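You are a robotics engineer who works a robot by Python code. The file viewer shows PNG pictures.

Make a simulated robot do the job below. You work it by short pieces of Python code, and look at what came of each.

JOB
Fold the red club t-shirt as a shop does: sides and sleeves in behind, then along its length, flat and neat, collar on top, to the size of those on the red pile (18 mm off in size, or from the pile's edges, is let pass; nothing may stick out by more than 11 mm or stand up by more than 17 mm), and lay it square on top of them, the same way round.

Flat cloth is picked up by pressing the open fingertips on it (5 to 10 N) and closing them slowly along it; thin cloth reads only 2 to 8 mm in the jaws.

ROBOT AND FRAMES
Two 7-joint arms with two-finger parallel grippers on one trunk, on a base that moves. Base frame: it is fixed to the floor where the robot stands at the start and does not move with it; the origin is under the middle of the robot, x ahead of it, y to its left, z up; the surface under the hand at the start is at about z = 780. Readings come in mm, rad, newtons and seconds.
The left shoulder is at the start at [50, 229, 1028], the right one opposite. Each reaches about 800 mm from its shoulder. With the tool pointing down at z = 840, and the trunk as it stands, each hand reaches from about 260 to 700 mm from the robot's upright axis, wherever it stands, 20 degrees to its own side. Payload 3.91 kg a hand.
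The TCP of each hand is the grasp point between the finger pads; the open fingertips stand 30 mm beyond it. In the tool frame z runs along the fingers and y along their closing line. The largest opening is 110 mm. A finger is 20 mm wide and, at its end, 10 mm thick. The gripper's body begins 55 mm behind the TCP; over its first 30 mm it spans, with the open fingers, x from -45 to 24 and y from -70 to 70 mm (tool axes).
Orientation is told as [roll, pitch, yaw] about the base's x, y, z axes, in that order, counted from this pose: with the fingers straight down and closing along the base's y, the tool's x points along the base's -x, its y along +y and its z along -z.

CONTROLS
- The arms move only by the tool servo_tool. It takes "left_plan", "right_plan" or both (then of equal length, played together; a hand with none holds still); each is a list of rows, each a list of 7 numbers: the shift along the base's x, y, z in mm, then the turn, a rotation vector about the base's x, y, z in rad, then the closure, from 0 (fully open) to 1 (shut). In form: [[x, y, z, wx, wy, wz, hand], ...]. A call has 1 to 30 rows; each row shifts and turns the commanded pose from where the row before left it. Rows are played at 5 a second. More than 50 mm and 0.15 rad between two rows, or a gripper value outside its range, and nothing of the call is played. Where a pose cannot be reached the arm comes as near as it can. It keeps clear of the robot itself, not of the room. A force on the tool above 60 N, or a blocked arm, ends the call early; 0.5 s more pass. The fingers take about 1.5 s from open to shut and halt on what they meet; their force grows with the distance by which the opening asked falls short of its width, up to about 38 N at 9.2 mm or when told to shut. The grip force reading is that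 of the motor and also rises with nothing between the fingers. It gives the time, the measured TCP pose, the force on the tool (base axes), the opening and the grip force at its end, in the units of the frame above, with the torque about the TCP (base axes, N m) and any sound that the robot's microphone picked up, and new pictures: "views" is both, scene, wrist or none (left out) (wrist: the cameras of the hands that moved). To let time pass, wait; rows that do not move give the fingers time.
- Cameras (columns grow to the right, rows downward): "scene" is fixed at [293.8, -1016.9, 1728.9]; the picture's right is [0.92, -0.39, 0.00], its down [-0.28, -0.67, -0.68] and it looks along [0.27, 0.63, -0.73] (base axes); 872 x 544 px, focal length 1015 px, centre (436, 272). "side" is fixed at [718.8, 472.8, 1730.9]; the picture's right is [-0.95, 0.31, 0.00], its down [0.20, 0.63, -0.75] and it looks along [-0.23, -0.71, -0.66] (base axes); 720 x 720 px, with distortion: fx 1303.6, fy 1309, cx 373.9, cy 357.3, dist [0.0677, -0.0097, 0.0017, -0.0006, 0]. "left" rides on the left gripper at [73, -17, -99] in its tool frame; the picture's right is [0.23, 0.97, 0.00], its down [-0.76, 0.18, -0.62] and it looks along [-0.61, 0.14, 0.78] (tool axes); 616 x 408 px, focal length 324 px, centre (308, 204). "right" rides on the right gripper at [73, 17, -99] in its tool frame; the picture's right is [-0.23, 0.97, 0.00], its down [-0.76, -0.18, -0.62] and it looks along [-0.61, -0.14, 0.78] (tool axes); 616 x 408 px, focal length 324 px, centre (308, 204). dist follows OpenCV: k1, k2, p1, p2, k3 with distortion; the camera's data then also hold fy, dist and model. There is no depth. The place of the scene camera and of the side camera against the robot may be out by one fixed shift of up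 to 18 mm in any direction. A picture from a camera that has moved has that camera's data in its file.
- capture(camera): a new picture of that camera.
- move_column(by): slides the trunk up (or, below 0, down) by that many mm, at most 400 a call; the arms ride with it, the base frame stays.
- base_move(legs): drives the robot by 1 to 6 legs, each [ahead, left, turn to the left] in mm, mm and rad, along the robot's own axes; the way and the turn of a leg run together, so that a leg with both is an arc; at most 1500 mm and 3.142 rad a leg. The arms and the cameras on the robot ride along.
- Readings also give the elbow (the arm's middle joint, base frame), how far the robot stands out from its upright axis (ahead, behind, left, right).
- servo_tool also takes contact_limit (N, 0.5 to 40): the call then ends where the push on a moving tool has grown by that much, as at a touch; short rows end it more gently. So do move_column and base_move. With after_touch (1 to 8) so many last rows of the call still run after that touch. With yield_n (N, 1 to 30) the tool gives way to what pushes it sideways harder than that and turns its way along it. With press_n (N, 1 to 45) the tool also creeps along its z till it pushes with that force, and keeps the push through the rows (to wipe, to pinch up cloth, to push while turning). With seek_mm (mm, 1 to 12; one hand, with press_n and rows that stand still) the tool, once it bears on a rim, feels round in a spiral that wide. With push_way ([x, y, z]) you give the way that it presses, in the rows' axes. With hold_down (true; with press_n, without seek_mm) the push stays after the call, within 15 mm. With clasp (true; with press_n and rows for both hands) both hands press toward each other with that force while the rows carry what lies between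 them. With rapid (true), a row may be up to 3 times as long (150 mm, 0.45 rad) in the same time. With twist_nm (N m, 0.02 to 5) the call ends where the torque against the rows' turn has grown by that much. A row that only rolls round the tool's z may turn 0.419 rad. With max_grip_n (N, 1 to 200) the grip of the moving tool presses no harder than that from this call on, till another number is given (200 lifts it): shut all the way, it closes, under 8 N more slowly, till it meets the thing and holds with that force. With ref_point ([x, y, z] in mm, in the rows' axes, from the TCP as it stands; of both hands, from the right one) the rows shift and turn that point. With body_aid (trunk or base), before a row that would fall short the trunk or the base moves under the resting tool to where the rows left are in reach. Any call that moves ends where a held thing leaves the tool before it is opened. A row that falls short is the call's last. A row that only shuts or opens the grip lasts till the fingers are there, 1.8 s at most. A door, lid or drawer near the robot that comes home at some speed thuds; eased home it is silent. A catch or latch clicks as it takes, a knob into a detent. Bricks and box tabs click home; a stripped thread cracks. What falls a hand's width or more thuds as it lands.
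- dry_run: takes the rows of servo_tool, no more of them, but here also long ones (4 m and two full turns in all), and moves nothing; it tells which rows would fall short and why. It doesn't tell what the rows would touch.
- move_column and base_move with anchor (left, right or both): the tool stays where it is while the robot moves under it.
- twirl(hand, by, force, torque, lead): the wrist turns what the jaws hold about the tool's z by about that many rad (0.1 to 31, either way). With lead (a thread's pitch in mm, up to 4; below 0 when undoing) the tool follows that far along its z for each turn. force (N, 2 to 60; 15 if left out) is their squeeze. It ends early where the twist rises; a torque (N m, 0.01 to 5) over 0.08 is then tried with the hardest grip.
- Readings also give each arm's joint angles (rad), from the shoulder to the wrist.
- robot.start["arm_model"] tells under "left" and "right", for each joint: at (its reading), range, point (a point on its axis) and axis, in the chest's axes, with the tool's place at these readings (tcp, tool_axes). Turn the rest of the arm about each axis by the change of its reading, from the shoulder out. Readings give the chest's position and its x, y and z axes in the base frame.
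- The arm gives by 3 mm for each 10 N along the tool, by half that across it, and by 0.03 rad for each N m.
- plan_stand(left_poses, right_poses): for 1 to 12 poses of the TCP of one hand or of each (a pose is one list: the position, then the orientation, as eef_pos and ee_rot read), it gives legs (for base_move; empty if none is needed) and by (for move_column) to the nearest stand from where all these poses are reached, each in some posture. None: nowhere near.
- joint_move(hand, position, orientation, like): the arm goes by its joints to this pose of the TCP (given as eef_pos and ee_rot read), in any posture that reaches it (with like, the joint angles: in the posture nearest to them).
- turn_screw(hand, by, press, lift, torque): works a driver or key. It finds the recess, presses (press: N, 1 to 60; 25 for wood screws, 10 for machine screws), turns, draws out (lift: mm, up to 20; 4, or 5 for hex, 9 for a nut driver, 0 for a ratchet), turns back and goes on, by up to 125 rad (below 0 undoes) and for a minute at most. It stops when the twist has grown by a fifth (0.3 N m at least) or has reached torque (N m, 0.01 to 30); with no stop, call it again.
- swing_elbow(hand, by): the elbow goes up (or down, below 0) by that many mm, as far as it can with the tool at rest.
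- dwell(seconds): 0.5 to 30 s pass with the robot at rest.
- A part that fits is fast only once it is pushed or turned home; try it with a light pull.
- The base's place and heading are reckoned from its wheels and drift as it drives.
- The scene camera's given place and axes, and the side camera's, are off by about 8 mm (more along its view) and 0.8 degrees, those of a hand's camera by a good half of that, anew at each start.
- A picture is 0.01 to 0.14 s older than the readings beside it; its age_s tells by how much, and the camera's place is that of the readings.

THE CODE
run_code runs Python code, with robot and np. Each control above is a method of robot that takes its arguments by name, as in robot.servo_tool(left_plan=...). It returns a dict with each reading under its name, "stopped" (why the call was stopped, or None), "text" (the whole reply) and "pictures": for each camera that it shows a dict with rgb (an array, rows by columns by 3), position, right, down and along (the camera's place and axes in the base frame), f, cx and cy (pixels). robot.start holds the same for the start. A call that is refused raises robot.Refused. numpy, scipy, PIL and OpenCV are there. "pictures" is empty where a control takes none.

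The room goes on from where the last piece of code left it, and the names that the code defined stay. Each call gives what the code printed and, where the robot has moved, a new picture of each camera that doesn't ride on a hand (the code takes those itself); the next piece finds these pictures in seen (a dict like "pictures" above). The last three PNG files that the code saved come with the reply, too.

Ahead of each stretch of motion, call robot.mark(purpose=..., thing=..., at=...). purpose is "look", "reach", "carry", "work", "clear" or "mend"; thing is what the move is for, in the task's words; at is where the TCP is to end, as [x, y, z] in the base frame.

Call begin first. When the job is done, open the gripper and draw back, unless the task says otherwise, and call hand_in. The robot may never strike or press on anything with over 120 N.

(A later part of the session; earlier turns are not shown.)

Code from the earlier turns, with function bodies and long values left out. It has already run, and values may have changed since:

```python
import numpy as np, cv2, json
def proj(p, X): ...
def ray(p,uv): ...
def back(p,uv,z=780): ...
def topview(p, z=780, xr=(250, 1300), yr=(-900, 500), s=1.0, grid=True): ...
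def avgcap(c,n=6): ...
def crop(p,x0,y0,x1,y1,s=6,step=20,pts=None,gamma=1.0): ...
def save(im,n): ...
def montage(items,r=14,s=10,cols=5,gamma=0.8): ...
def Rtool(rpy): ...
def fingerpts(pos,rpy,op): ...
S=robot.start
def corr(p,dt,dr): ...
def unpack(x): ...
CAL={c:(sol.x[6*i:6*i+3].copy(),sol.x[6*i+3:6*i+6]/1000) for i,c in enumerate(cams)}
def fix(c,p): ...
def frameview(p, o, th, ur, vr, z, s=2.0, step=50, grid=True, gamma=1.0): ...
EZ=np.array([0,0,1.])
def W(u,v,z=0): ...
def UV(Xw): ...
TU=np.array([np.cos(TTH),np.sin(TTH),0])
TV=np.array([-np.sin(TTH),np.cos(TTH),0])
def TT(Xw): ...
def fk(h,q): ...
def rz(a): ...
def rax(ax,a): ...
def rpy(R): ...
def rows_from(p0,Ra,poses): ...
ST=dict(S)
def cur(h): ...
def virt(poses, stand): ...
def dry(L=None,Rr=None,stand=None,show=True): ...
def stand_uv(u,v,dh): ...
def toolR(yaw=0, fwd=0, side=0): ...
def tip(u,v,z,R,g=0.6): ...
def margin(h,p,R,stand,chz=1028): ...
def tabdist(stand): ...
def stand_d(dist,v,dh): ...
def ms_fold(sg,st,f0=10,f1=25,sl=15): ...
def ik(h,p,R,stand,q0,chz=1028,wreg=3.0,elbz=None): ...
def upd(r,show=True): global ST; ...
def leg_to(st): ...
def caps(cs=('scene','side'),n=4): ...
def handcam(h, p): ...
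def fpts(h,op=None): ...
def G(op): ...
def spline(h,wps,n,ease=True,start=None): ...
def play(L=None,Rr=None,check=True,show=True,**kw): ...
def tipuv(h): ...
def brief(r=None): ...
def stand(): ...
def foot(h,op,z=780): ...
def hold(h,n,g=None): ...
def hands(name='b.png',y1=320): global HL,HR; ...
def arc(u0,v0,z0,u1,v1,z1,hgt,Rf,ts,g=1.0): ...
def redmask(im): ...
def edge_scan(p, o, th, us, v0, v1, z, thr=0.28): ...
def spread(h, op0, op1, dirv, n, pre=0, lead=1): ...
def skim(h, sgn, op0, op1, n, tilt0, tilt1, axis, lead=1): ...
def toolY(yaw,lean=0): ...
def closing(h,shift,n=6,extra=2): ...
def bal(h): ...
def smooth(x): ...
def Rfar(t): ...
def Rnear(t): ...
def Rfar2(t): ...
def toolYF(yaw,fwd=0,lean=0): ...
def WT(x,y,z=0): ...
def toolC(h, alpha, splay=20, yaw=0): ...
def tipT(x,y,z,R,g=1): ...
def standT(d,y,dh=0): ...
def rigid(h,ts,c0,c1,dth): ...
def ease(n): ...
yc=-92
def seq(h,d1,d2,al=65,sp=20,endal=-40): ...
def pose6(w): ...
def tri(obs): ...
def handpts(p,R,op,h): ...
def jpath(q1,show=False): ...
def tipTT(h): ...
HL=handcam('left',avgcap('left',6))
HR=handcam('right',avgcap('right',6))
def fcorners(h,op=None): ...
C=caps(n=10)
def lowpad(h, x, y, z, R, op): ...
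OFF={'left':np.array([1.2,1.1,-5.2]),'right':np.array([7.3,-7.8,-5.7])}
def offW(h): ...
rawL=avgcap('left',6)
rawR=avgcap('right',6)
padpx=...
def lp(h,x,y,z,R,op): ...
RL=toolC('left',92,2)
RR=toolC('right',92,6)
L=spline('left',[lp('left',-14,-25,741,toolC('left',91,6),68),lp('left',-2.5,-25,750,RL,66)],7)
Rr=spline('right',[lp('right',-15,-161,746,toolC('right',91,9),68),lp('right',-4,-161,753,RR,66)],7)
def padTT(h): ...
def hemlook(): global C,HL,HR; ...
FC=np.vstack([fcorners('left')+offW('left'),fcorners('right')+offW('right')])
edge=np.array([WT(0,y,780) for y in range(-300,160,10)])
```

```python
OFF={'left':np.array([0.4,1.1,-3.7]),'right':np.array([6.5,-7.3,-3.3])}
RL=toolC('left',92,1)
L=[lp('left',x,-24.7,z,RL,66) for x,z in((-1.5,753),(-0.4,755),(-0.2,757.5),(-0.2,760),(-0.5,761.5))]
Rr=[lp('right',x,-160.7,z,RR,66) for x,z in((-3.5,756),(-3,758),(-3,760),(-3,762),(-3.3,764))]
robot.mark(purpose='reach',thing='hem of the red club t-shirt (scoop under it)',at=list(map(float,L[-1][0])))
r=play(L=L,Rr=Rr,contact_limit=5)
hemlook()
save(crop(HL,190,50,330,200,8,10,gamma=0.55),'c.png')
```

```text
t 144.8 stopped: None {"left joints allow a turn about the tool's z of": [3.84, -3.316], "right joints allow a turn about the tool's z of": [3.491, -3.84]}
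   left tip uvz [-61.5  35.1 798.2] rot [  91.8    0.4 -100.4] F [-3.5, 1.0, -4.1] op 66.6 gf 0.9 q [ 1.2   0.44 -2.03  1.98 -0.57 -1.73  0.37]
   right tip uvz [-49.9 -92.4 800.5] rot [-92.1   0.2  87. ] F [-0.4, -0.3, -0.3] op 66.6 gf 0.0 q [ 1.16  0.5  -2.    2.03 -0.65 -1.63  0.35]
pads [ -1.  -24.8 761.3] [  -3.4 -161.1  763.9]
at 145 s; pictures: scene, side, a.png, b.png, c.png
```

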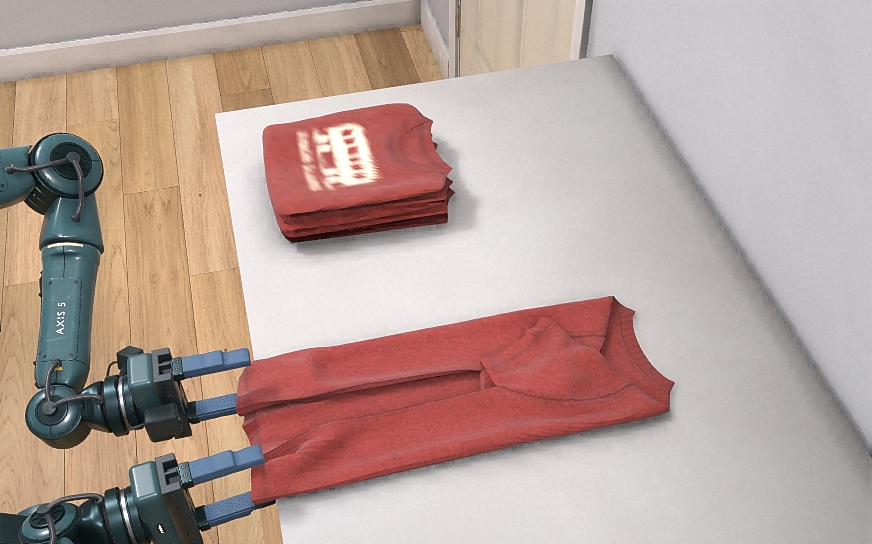

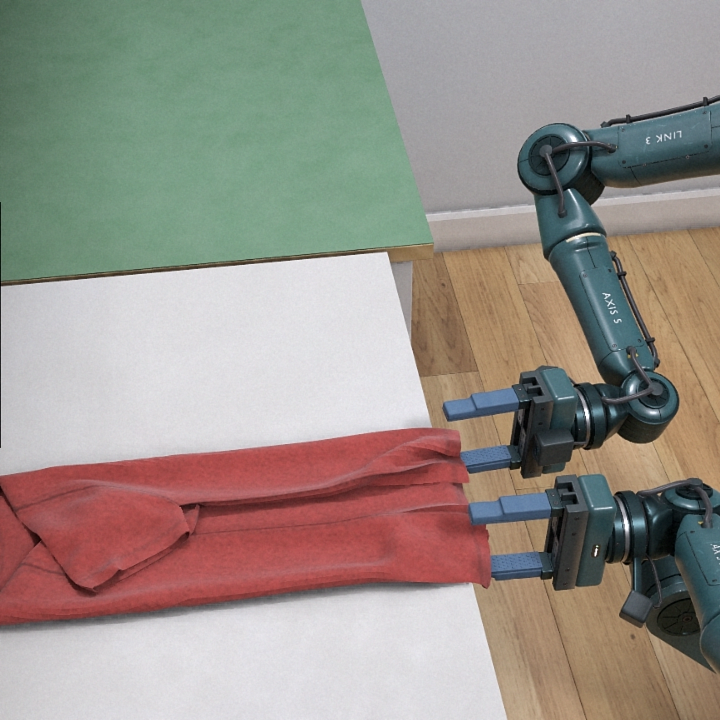

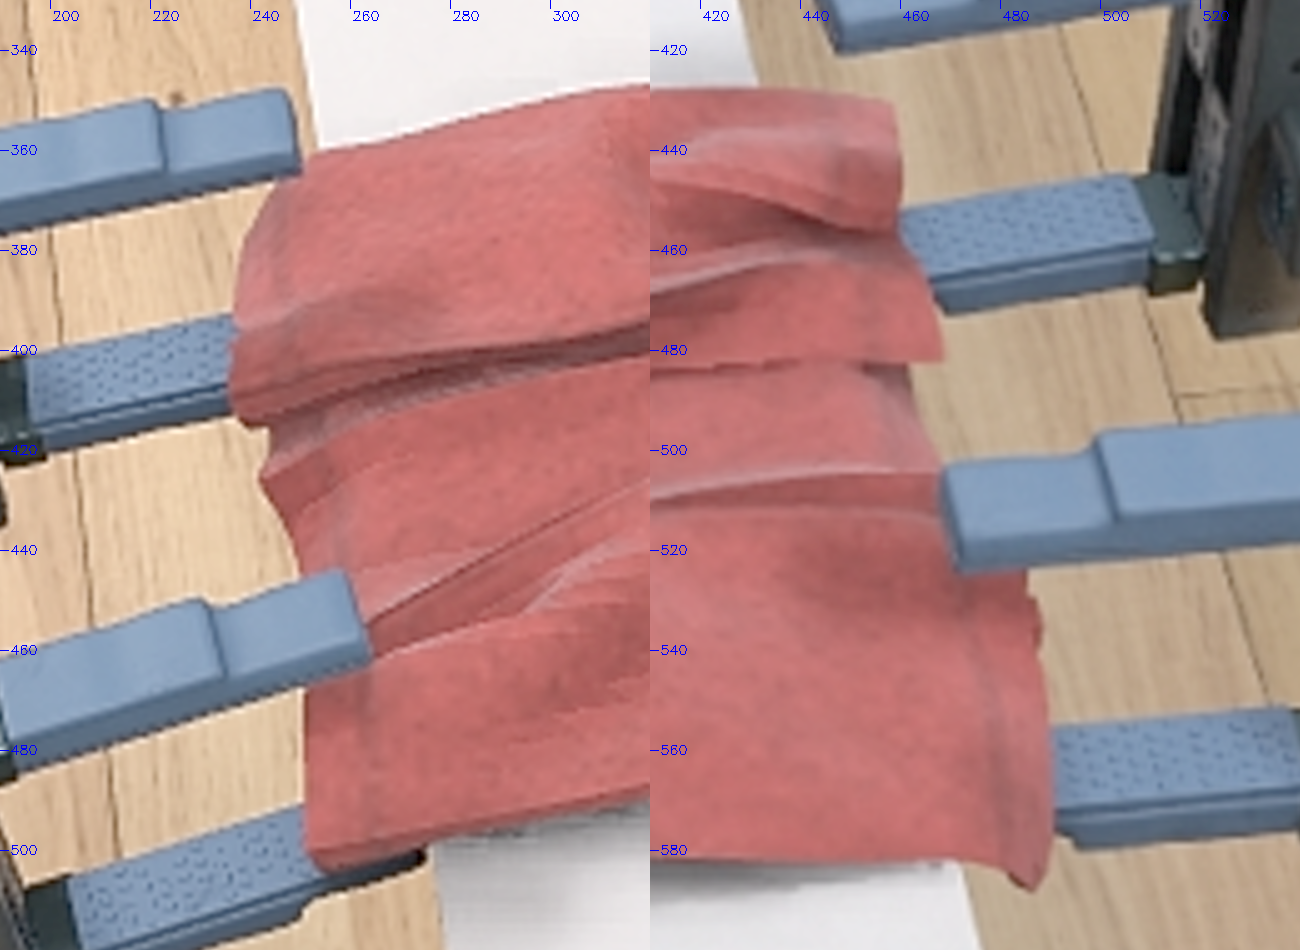

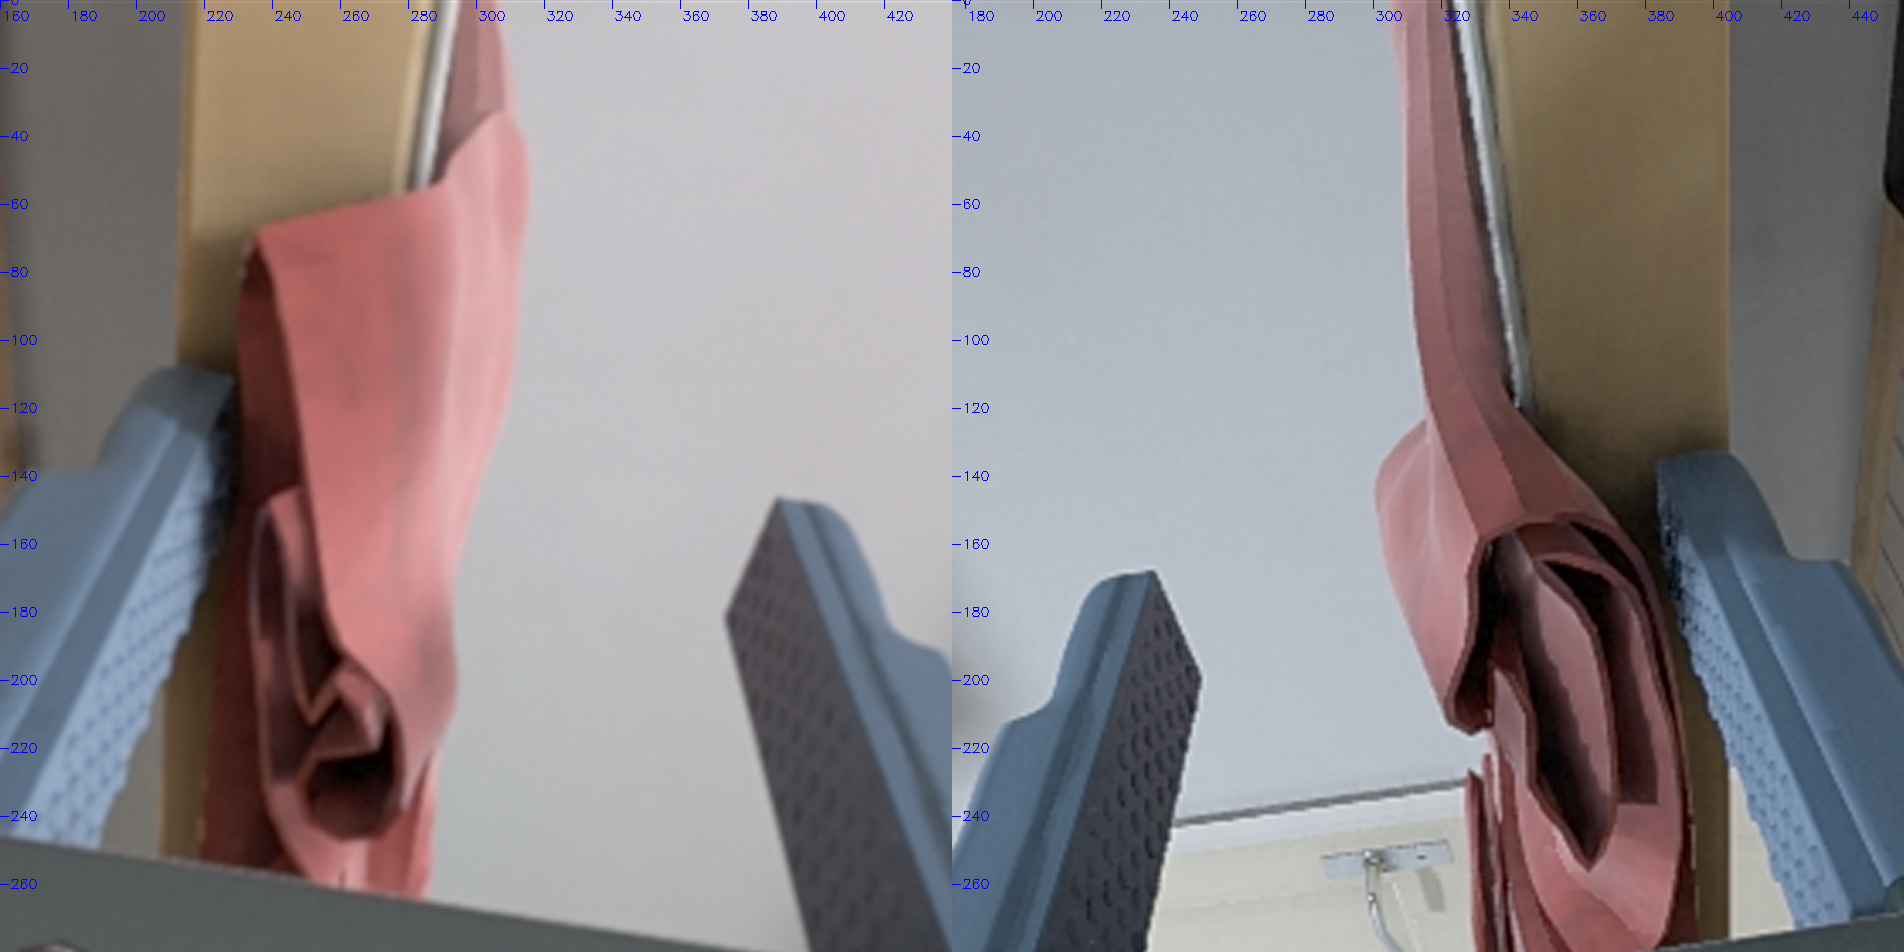

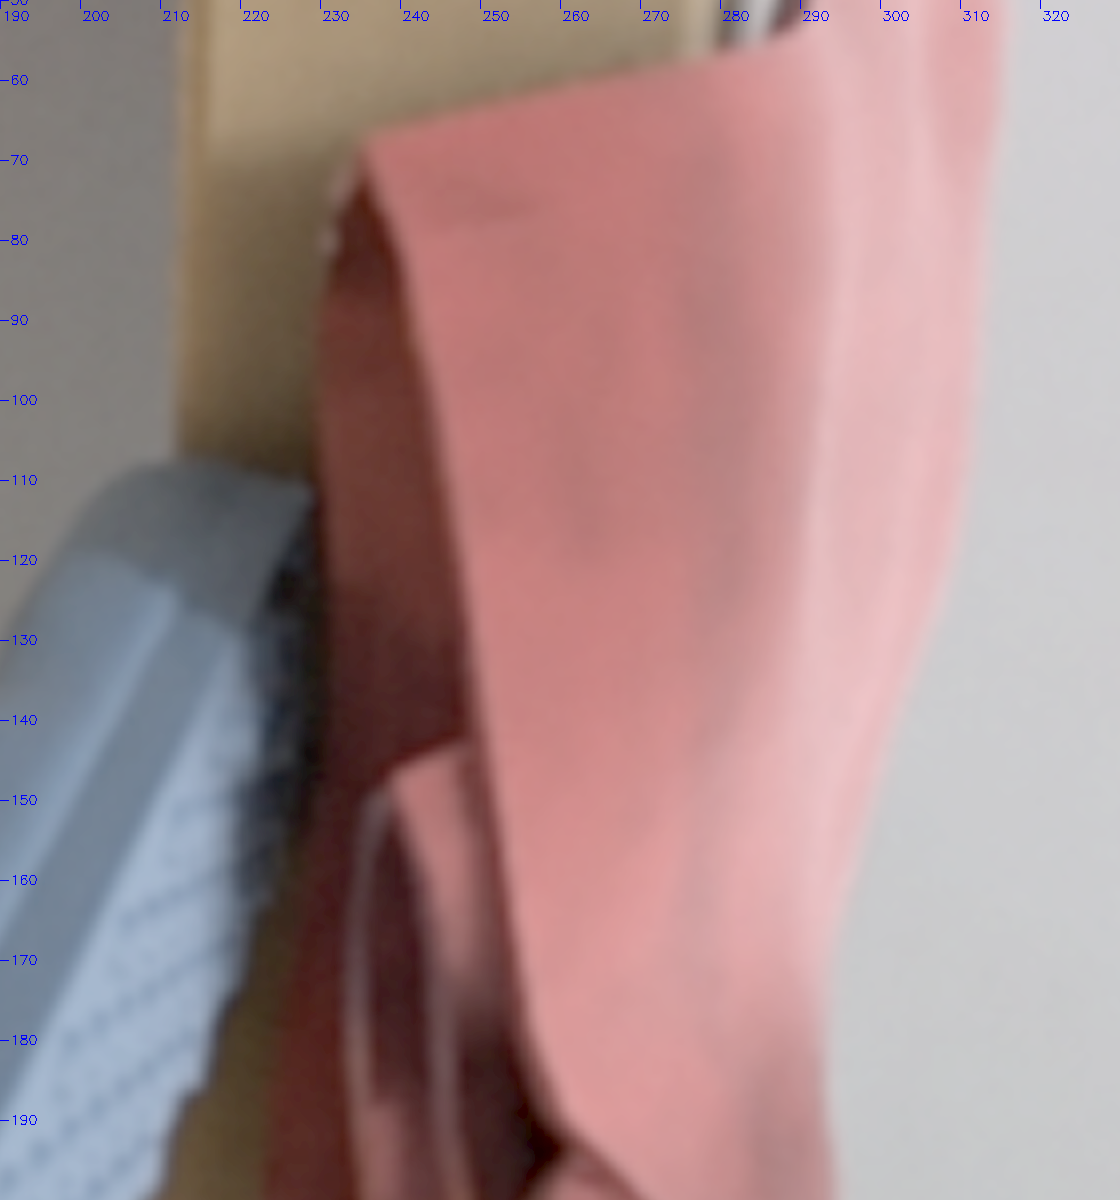

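```python
L=[lp('left',x,-24.7,z,RL,66) for x,z in((-3.5,762.7),(-7.5,764.8),(-11,768),(-14,772.5),(-16,778))]
Rr=[lp('right',x,-160.7,z,RR,66) for x,z in((-3.5,766.5),(-4.5,769.5),(-5.5,772.5),(-6,775.5),(-6,778))]
r=play(L=L,Rr=Rr)
hemlook()
save(crop(HL,180,30,320,250,6,10,gamma=0.55),'c.png')
```

```text
t 146.4 stopped: None {"left joints allow a turn about the tool's z of": [4.014, -3.491], "right joints allow a turn about the tool's z of": [3.491, -3.84]}
   left tip uvz [-75.5  33.  815.5] rot [  92.2   -0.2 -100.4] F [-1.1, 0.7, -1.7] op 66.2 gf 0.0 q [ 1.21  0.45 -2.02  2.06 -0.58 -1.77  0.34]
   right tip uvz [-53.3 -92.2 813.9] rot [-92.1   0.2  86.5] F [-0.3, -0.1, -0.1] op 66.6 gf 0.1 q [ 1.19  0.49 -2.    2.07 -0.62 -1.66  0.33]
pads [-14.9 -25.1 778.8] [  -6.6 -160.5  777.3]
at 146 s; pictures: scene, side, a.png, b.png, c.png
```

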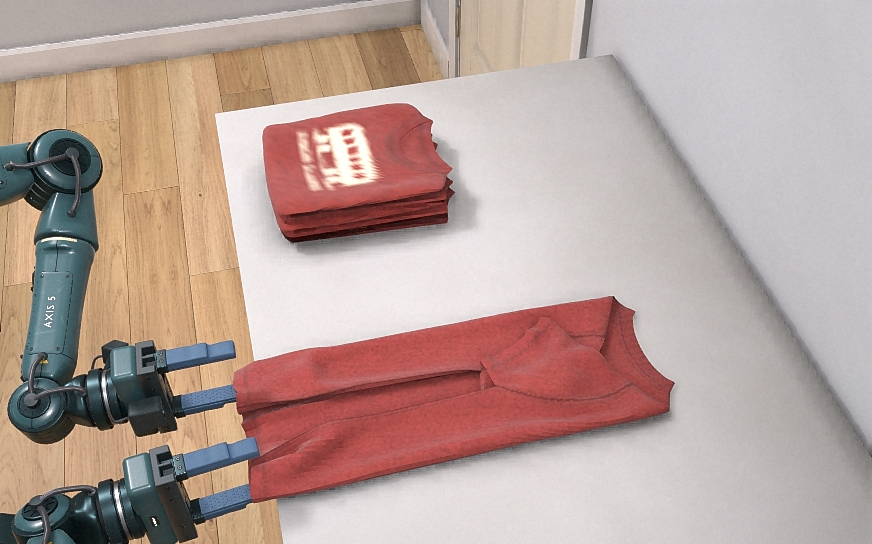

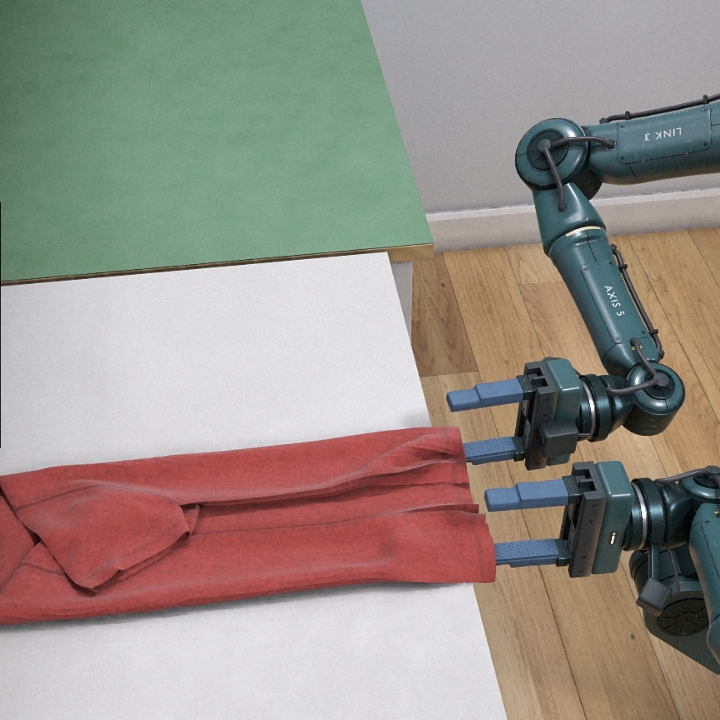

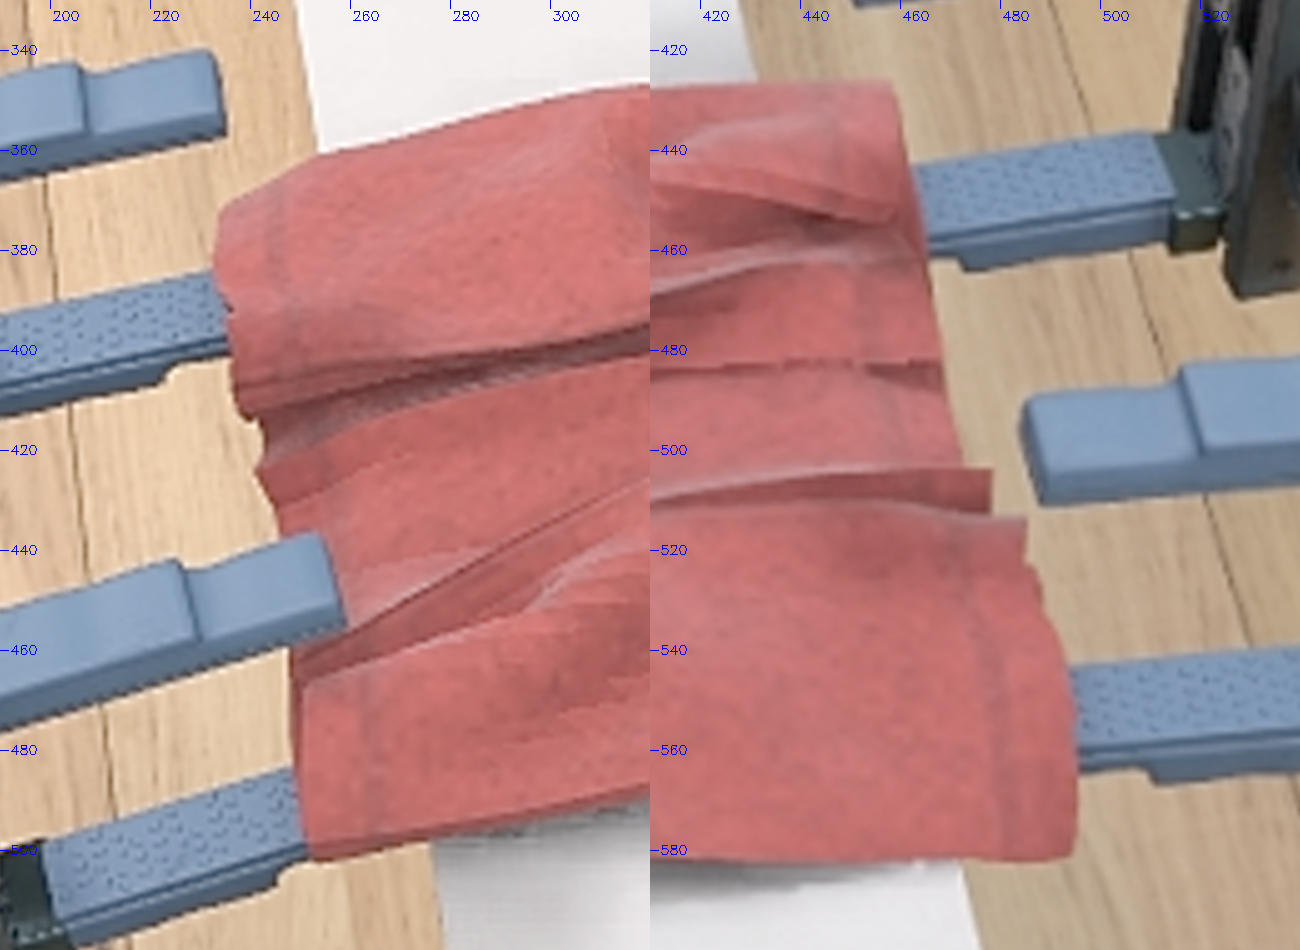

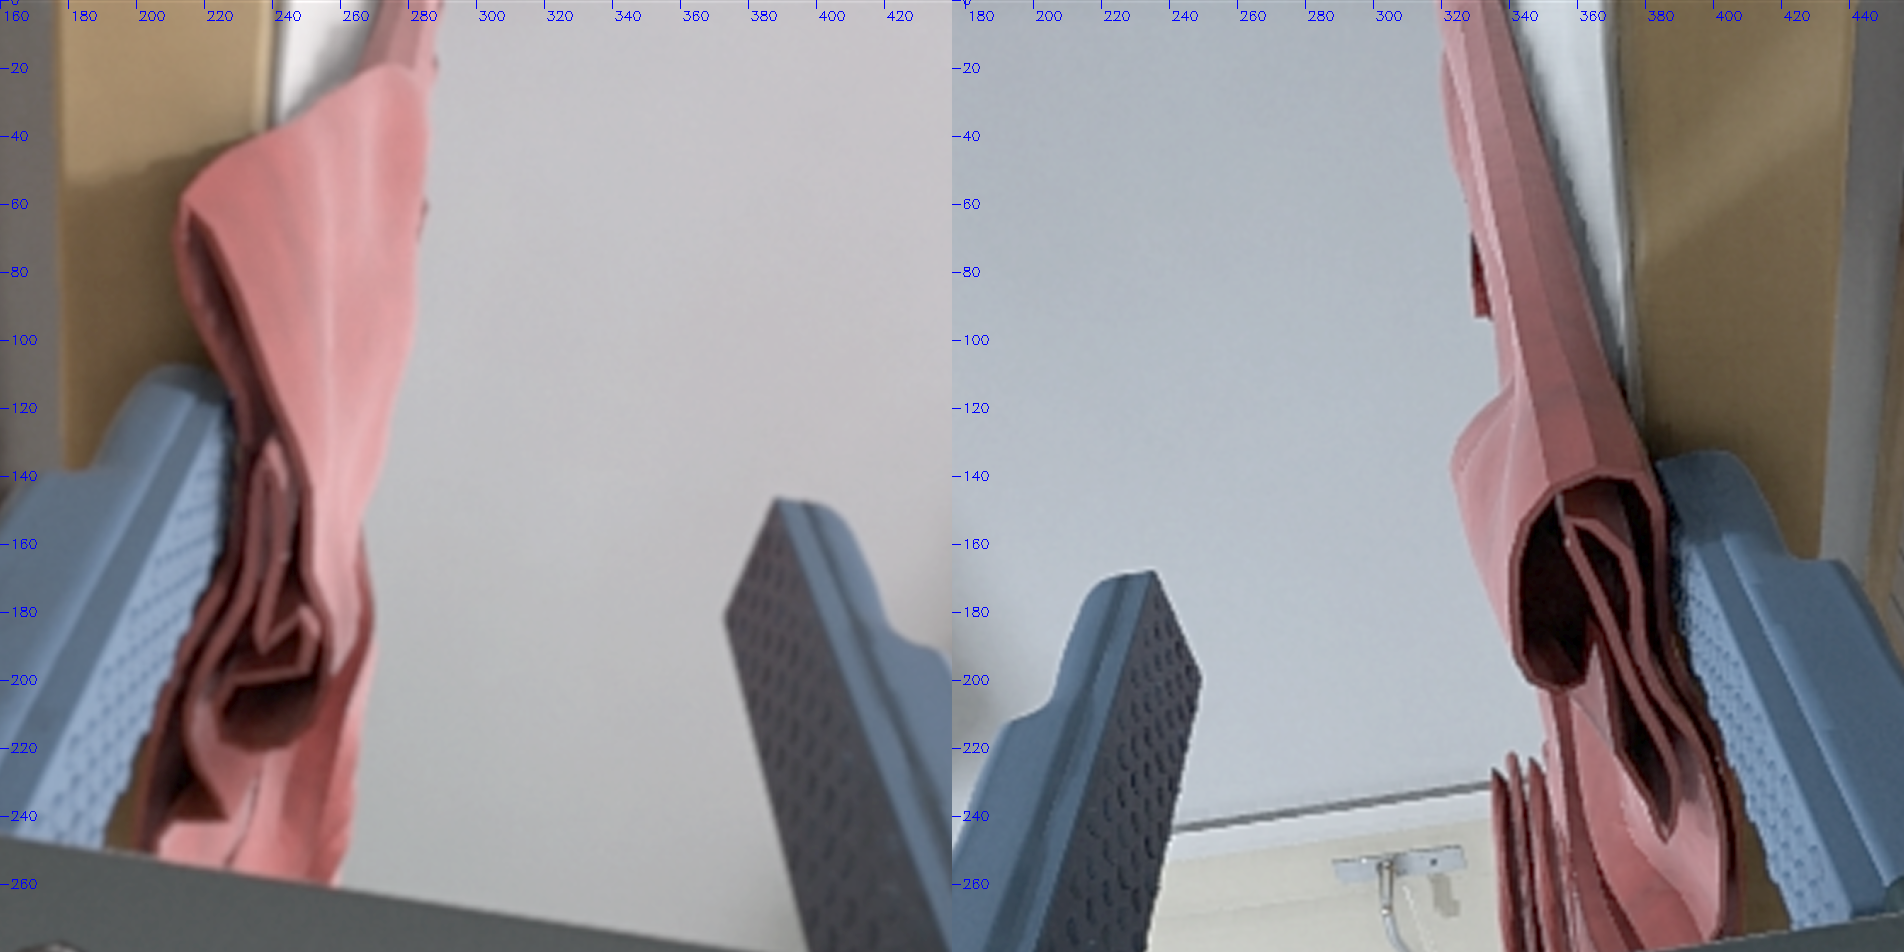

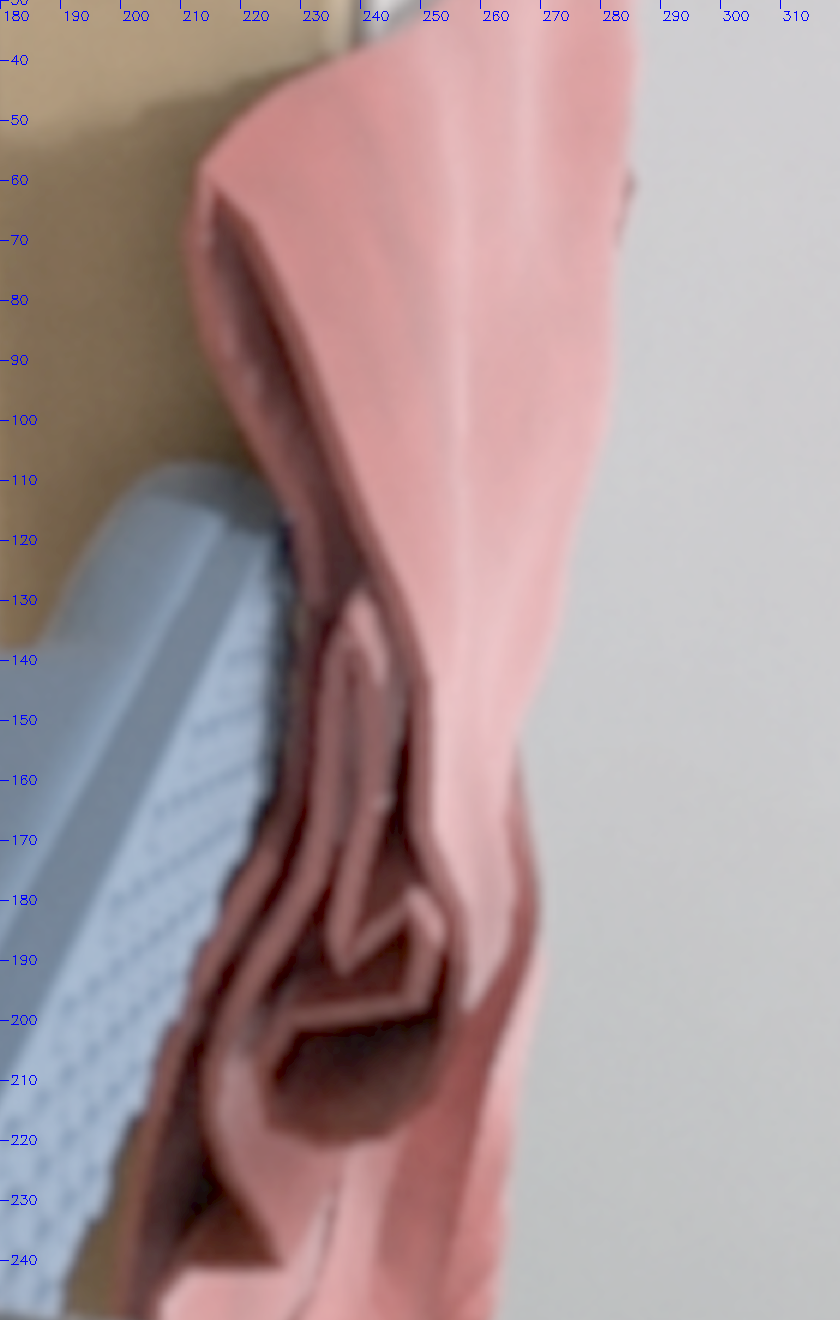

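```python
L=[lp('left',x,-24.9,z,RL,op) for x,z,op in((-13,780,62),(-10,781,56),(-7,781.5,50),(-4.5,781.5,44),(-3,781,38),(-3,780.5,34))]
Rr=[lp('right',x,-160.7,z,RR,op) for x,z,op in((-5.5,779,62),(-4.5,780.5,56),(-4,781,50),(-3.5,781,44),(-3,781,38),(-3,780.5,34))]
r=play(L=L,Rr=Rr)
hemlook()
```

```text
t 148.0 stopped: None {"left joints allow a turn about the tool's z of": [3.84, -3.316], "right joints allow a turn about the tool's z of": [3.491, -3.84]}
   left tip uvz [-63.   35.  800.3] rot [ 92.1   0.3 -99.8] F [-0.7, 0.5, -1.6] op 33.9 gf 0.0 q [ 1.2   0.44 -2.03  1.99 -0.57 -1.74  0.37]
   right tip uvz [-48.7 -91.7 801. ] rot [-91.8   0.1  87. ] F [-0.3, -0.3, 0.1] op 33.6 gf 0.1 q [ 1.17  0.49 -2.01  2.03 -0.64 -1.63  0.35]
pads [ -2.9 -24.8 779.7] [  -2.7 -160.7  780.9]
at 148 s; pictures: scene, side, a.png, b.png
```

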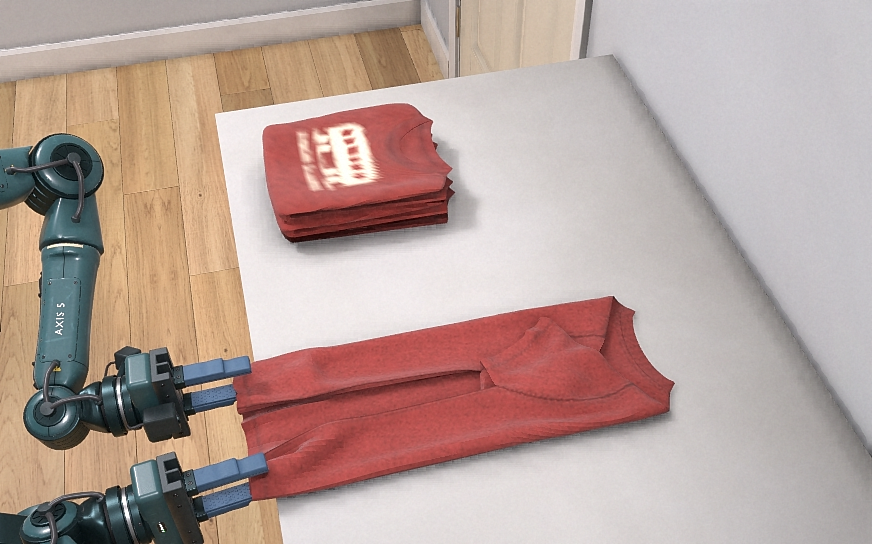

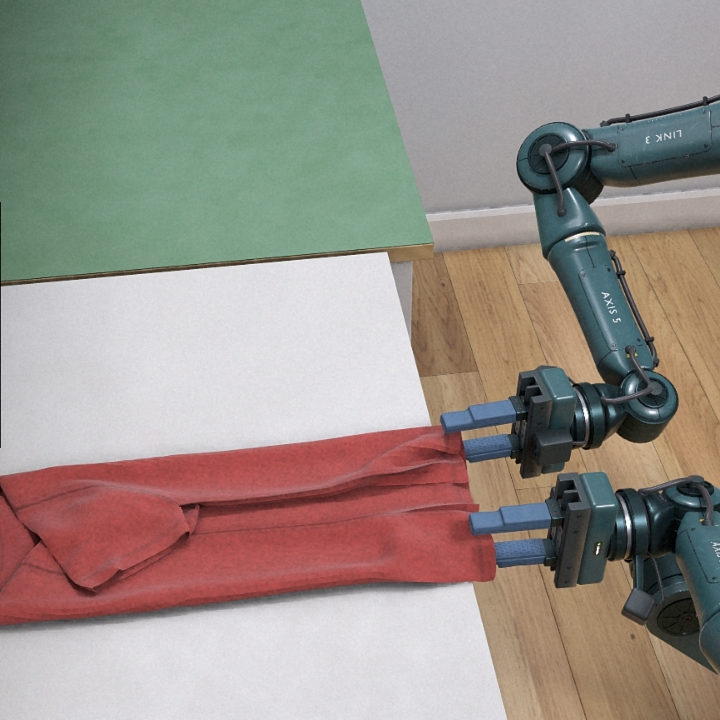

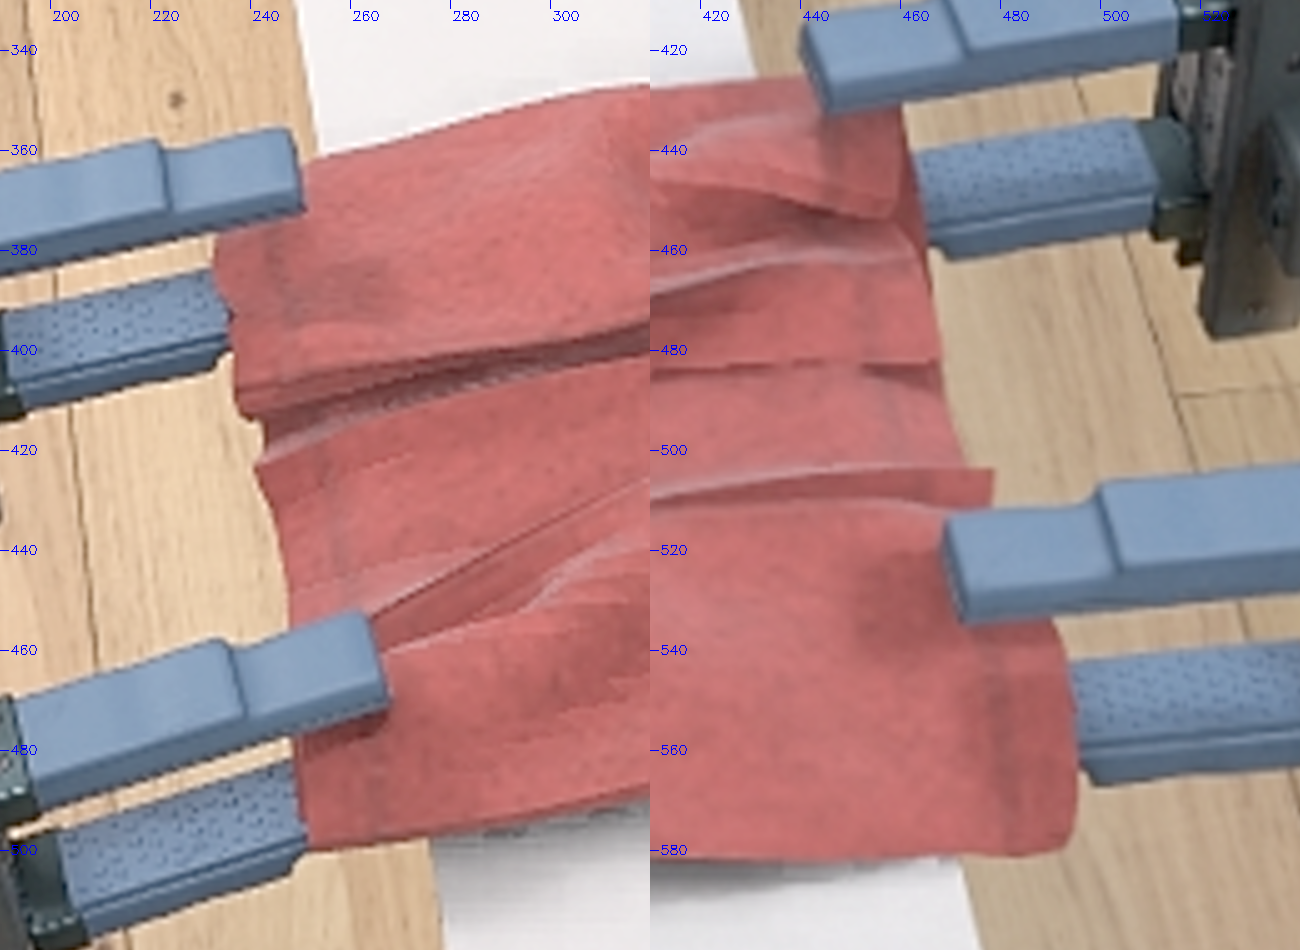

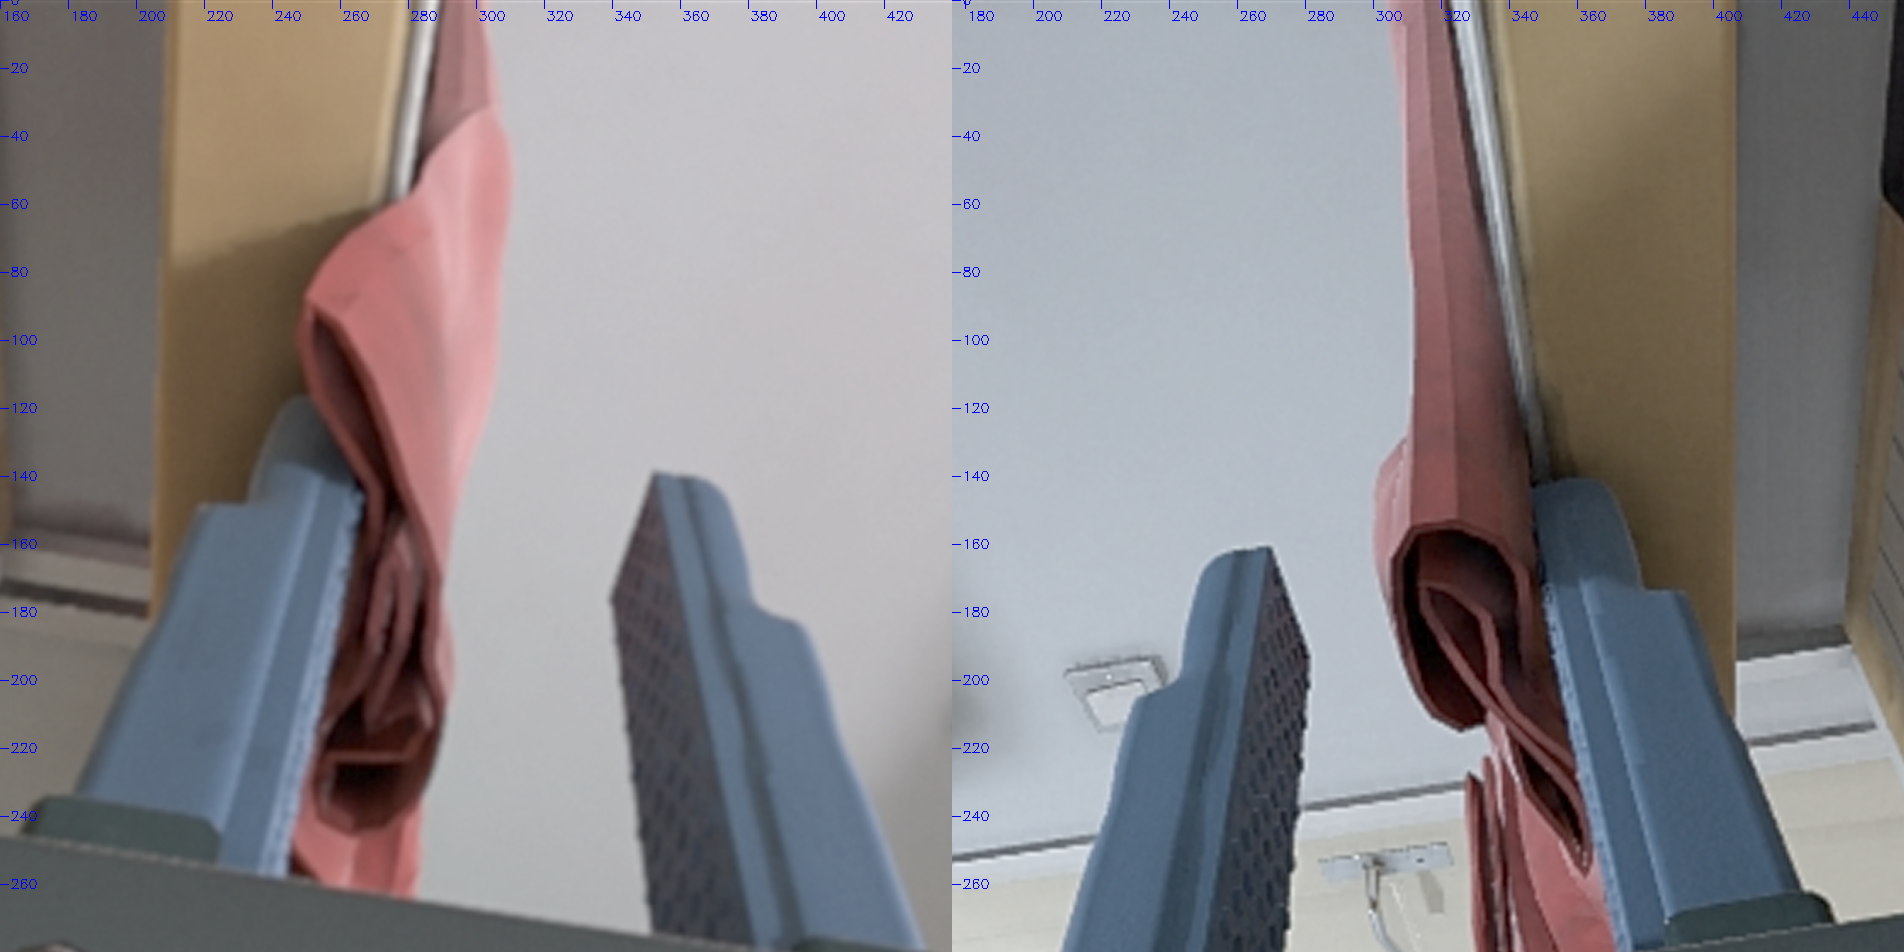

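```python
ops=(29,23,17,12,8,8,8)
L=[lp('left',-3,-24.9,780.7,RL,op) for op in ops]; Rr=[lp('right',-3,-160.7,780.7,RR,op) for op in ops]
for ps in(L,Rr):
    for i in(4,5,6): ps[i]=(ps[i][0],ps[i][1],1.0)
robot.mark(purpose='reach',thing='hem of the red club t-shirt (clamp it)',at=list(map(float,L[-1][0])))
r=play(L=L,Rr=Rr)
hemlook()
for d in(180,210,240):
  for chz in(1028,1100,1160):
    out=[]
    for al in(-20,-30,-40):
        p,R,g=tipT(258,-153,828,toolC('right',al,6)); s=standT(d,yc)
        q,e,elb=ik('right',p,R,s,[1.6,.1,-1.8,.9,2.1,-1.7,-.9],chz=chz,wreg=1.0)
        out.append((al,round(e),round(q[3],2),round(q[5],2)))
    print(d,chz,out)
```

```text
t 149.4 stopped: None {'left_mean force': [-1.22, 0.27, -1.53], 'right_mean force': [-0.6, -0.37, -0.16], "left joints allow a turn about the tool's z of": [3.84, -3.316], "right joints allow a turn about the tool's z of": [3.316, -3.84]}
   left tip uvz [-62.9  35.7 788.9] rot [  92.    -0.2 -100.3] F [-1.5, 0.3, -1.5] op 4.8 gf 11.1 q [ 1.18  0.44 -2.04  1.96 -0.59 -1.73  0.4 ]
   right tip uvz [-48.9 -91.5 788. ] rot [-92.2   0.3  87. ] F [-0.6, -0.3, -0.2] op 4.2 gf 38.1 q [ 1.14  0.48 -2.02  1.99 -0.67 -1.63  0.37]
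pads [ -3.2 -24.2 782.8] [  -3.3 -160.4  782.6]
180 1028 [(-20, 0, np.float64(1.44), np.float64(-1.54)), (-30, 0, np.float64(1.25), np.float64(-1.67)), (-40, 0, np.float64(1.04), np.float64(-1.83))]
180 1100 [(-20, 0, np.float64(1.42), np.float64(-1.42)), (-30, 0, np.float64(1.21), np.float64(-1.57)), (-40, 0, np.float64(0.97), np.float64(-1.75))]
180 1160 [(-20, 0, np.float64(1.35), np.float64(-1.34)), (-30, 0, np.float64(1.13), np.float64(-1.5)), (-40, 0, np.float64(0.85), np.float64(-1.7))]
210 1028 [(-20, 0, np.float64(1.28), np.float64(-1.58)), (-30, 0, np.float64(1.06), np.float64(-1.74)), (-40, 0, np.float64(0.79), np.float64(-1.92))]
210 1100 [(-20, 0, np.float64(1.25), np.float64(-1.47)), (-30, 0, np.float64(1.01), np.float64(-1.64)), (-40, 0, np.float64(0.7), np.float64(-1.84))]
210 1160 [(-20, 0, np.float64(1.18), np.float64(-1.39)), (-30, 0, np.float64(0.91), np.float64(-1.57)), (-40, 0, np.float64(0.51), np.float64(-1.81))]
240 1028 [(-20, 0, np.float64(1.09), np.float64(-1.63)), (-30, 0, np.float64(0.81), np.float64(-1.81)), (-40, 0, np.float64(0.37), np.float64(-2.01))]
240 1100 [(-20, 0, np.float64(1.06), np.float64(-1.52)), (-30, 0, np.float64(0.75), np.float64(-1.72)), (-40, 3, np.float64(0.13), np.float64(-2.01))]
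240 1160 [(-20, 0, np.float64(0.98), np.float64(-1.44)), (-30, 0, np.float64(0.62), np.float64(-1.66)), (-40, 14, np.float64(0.13), np.float64(-1.9))]
at 149 s; pictures: scene, side, a.png, b.png
```

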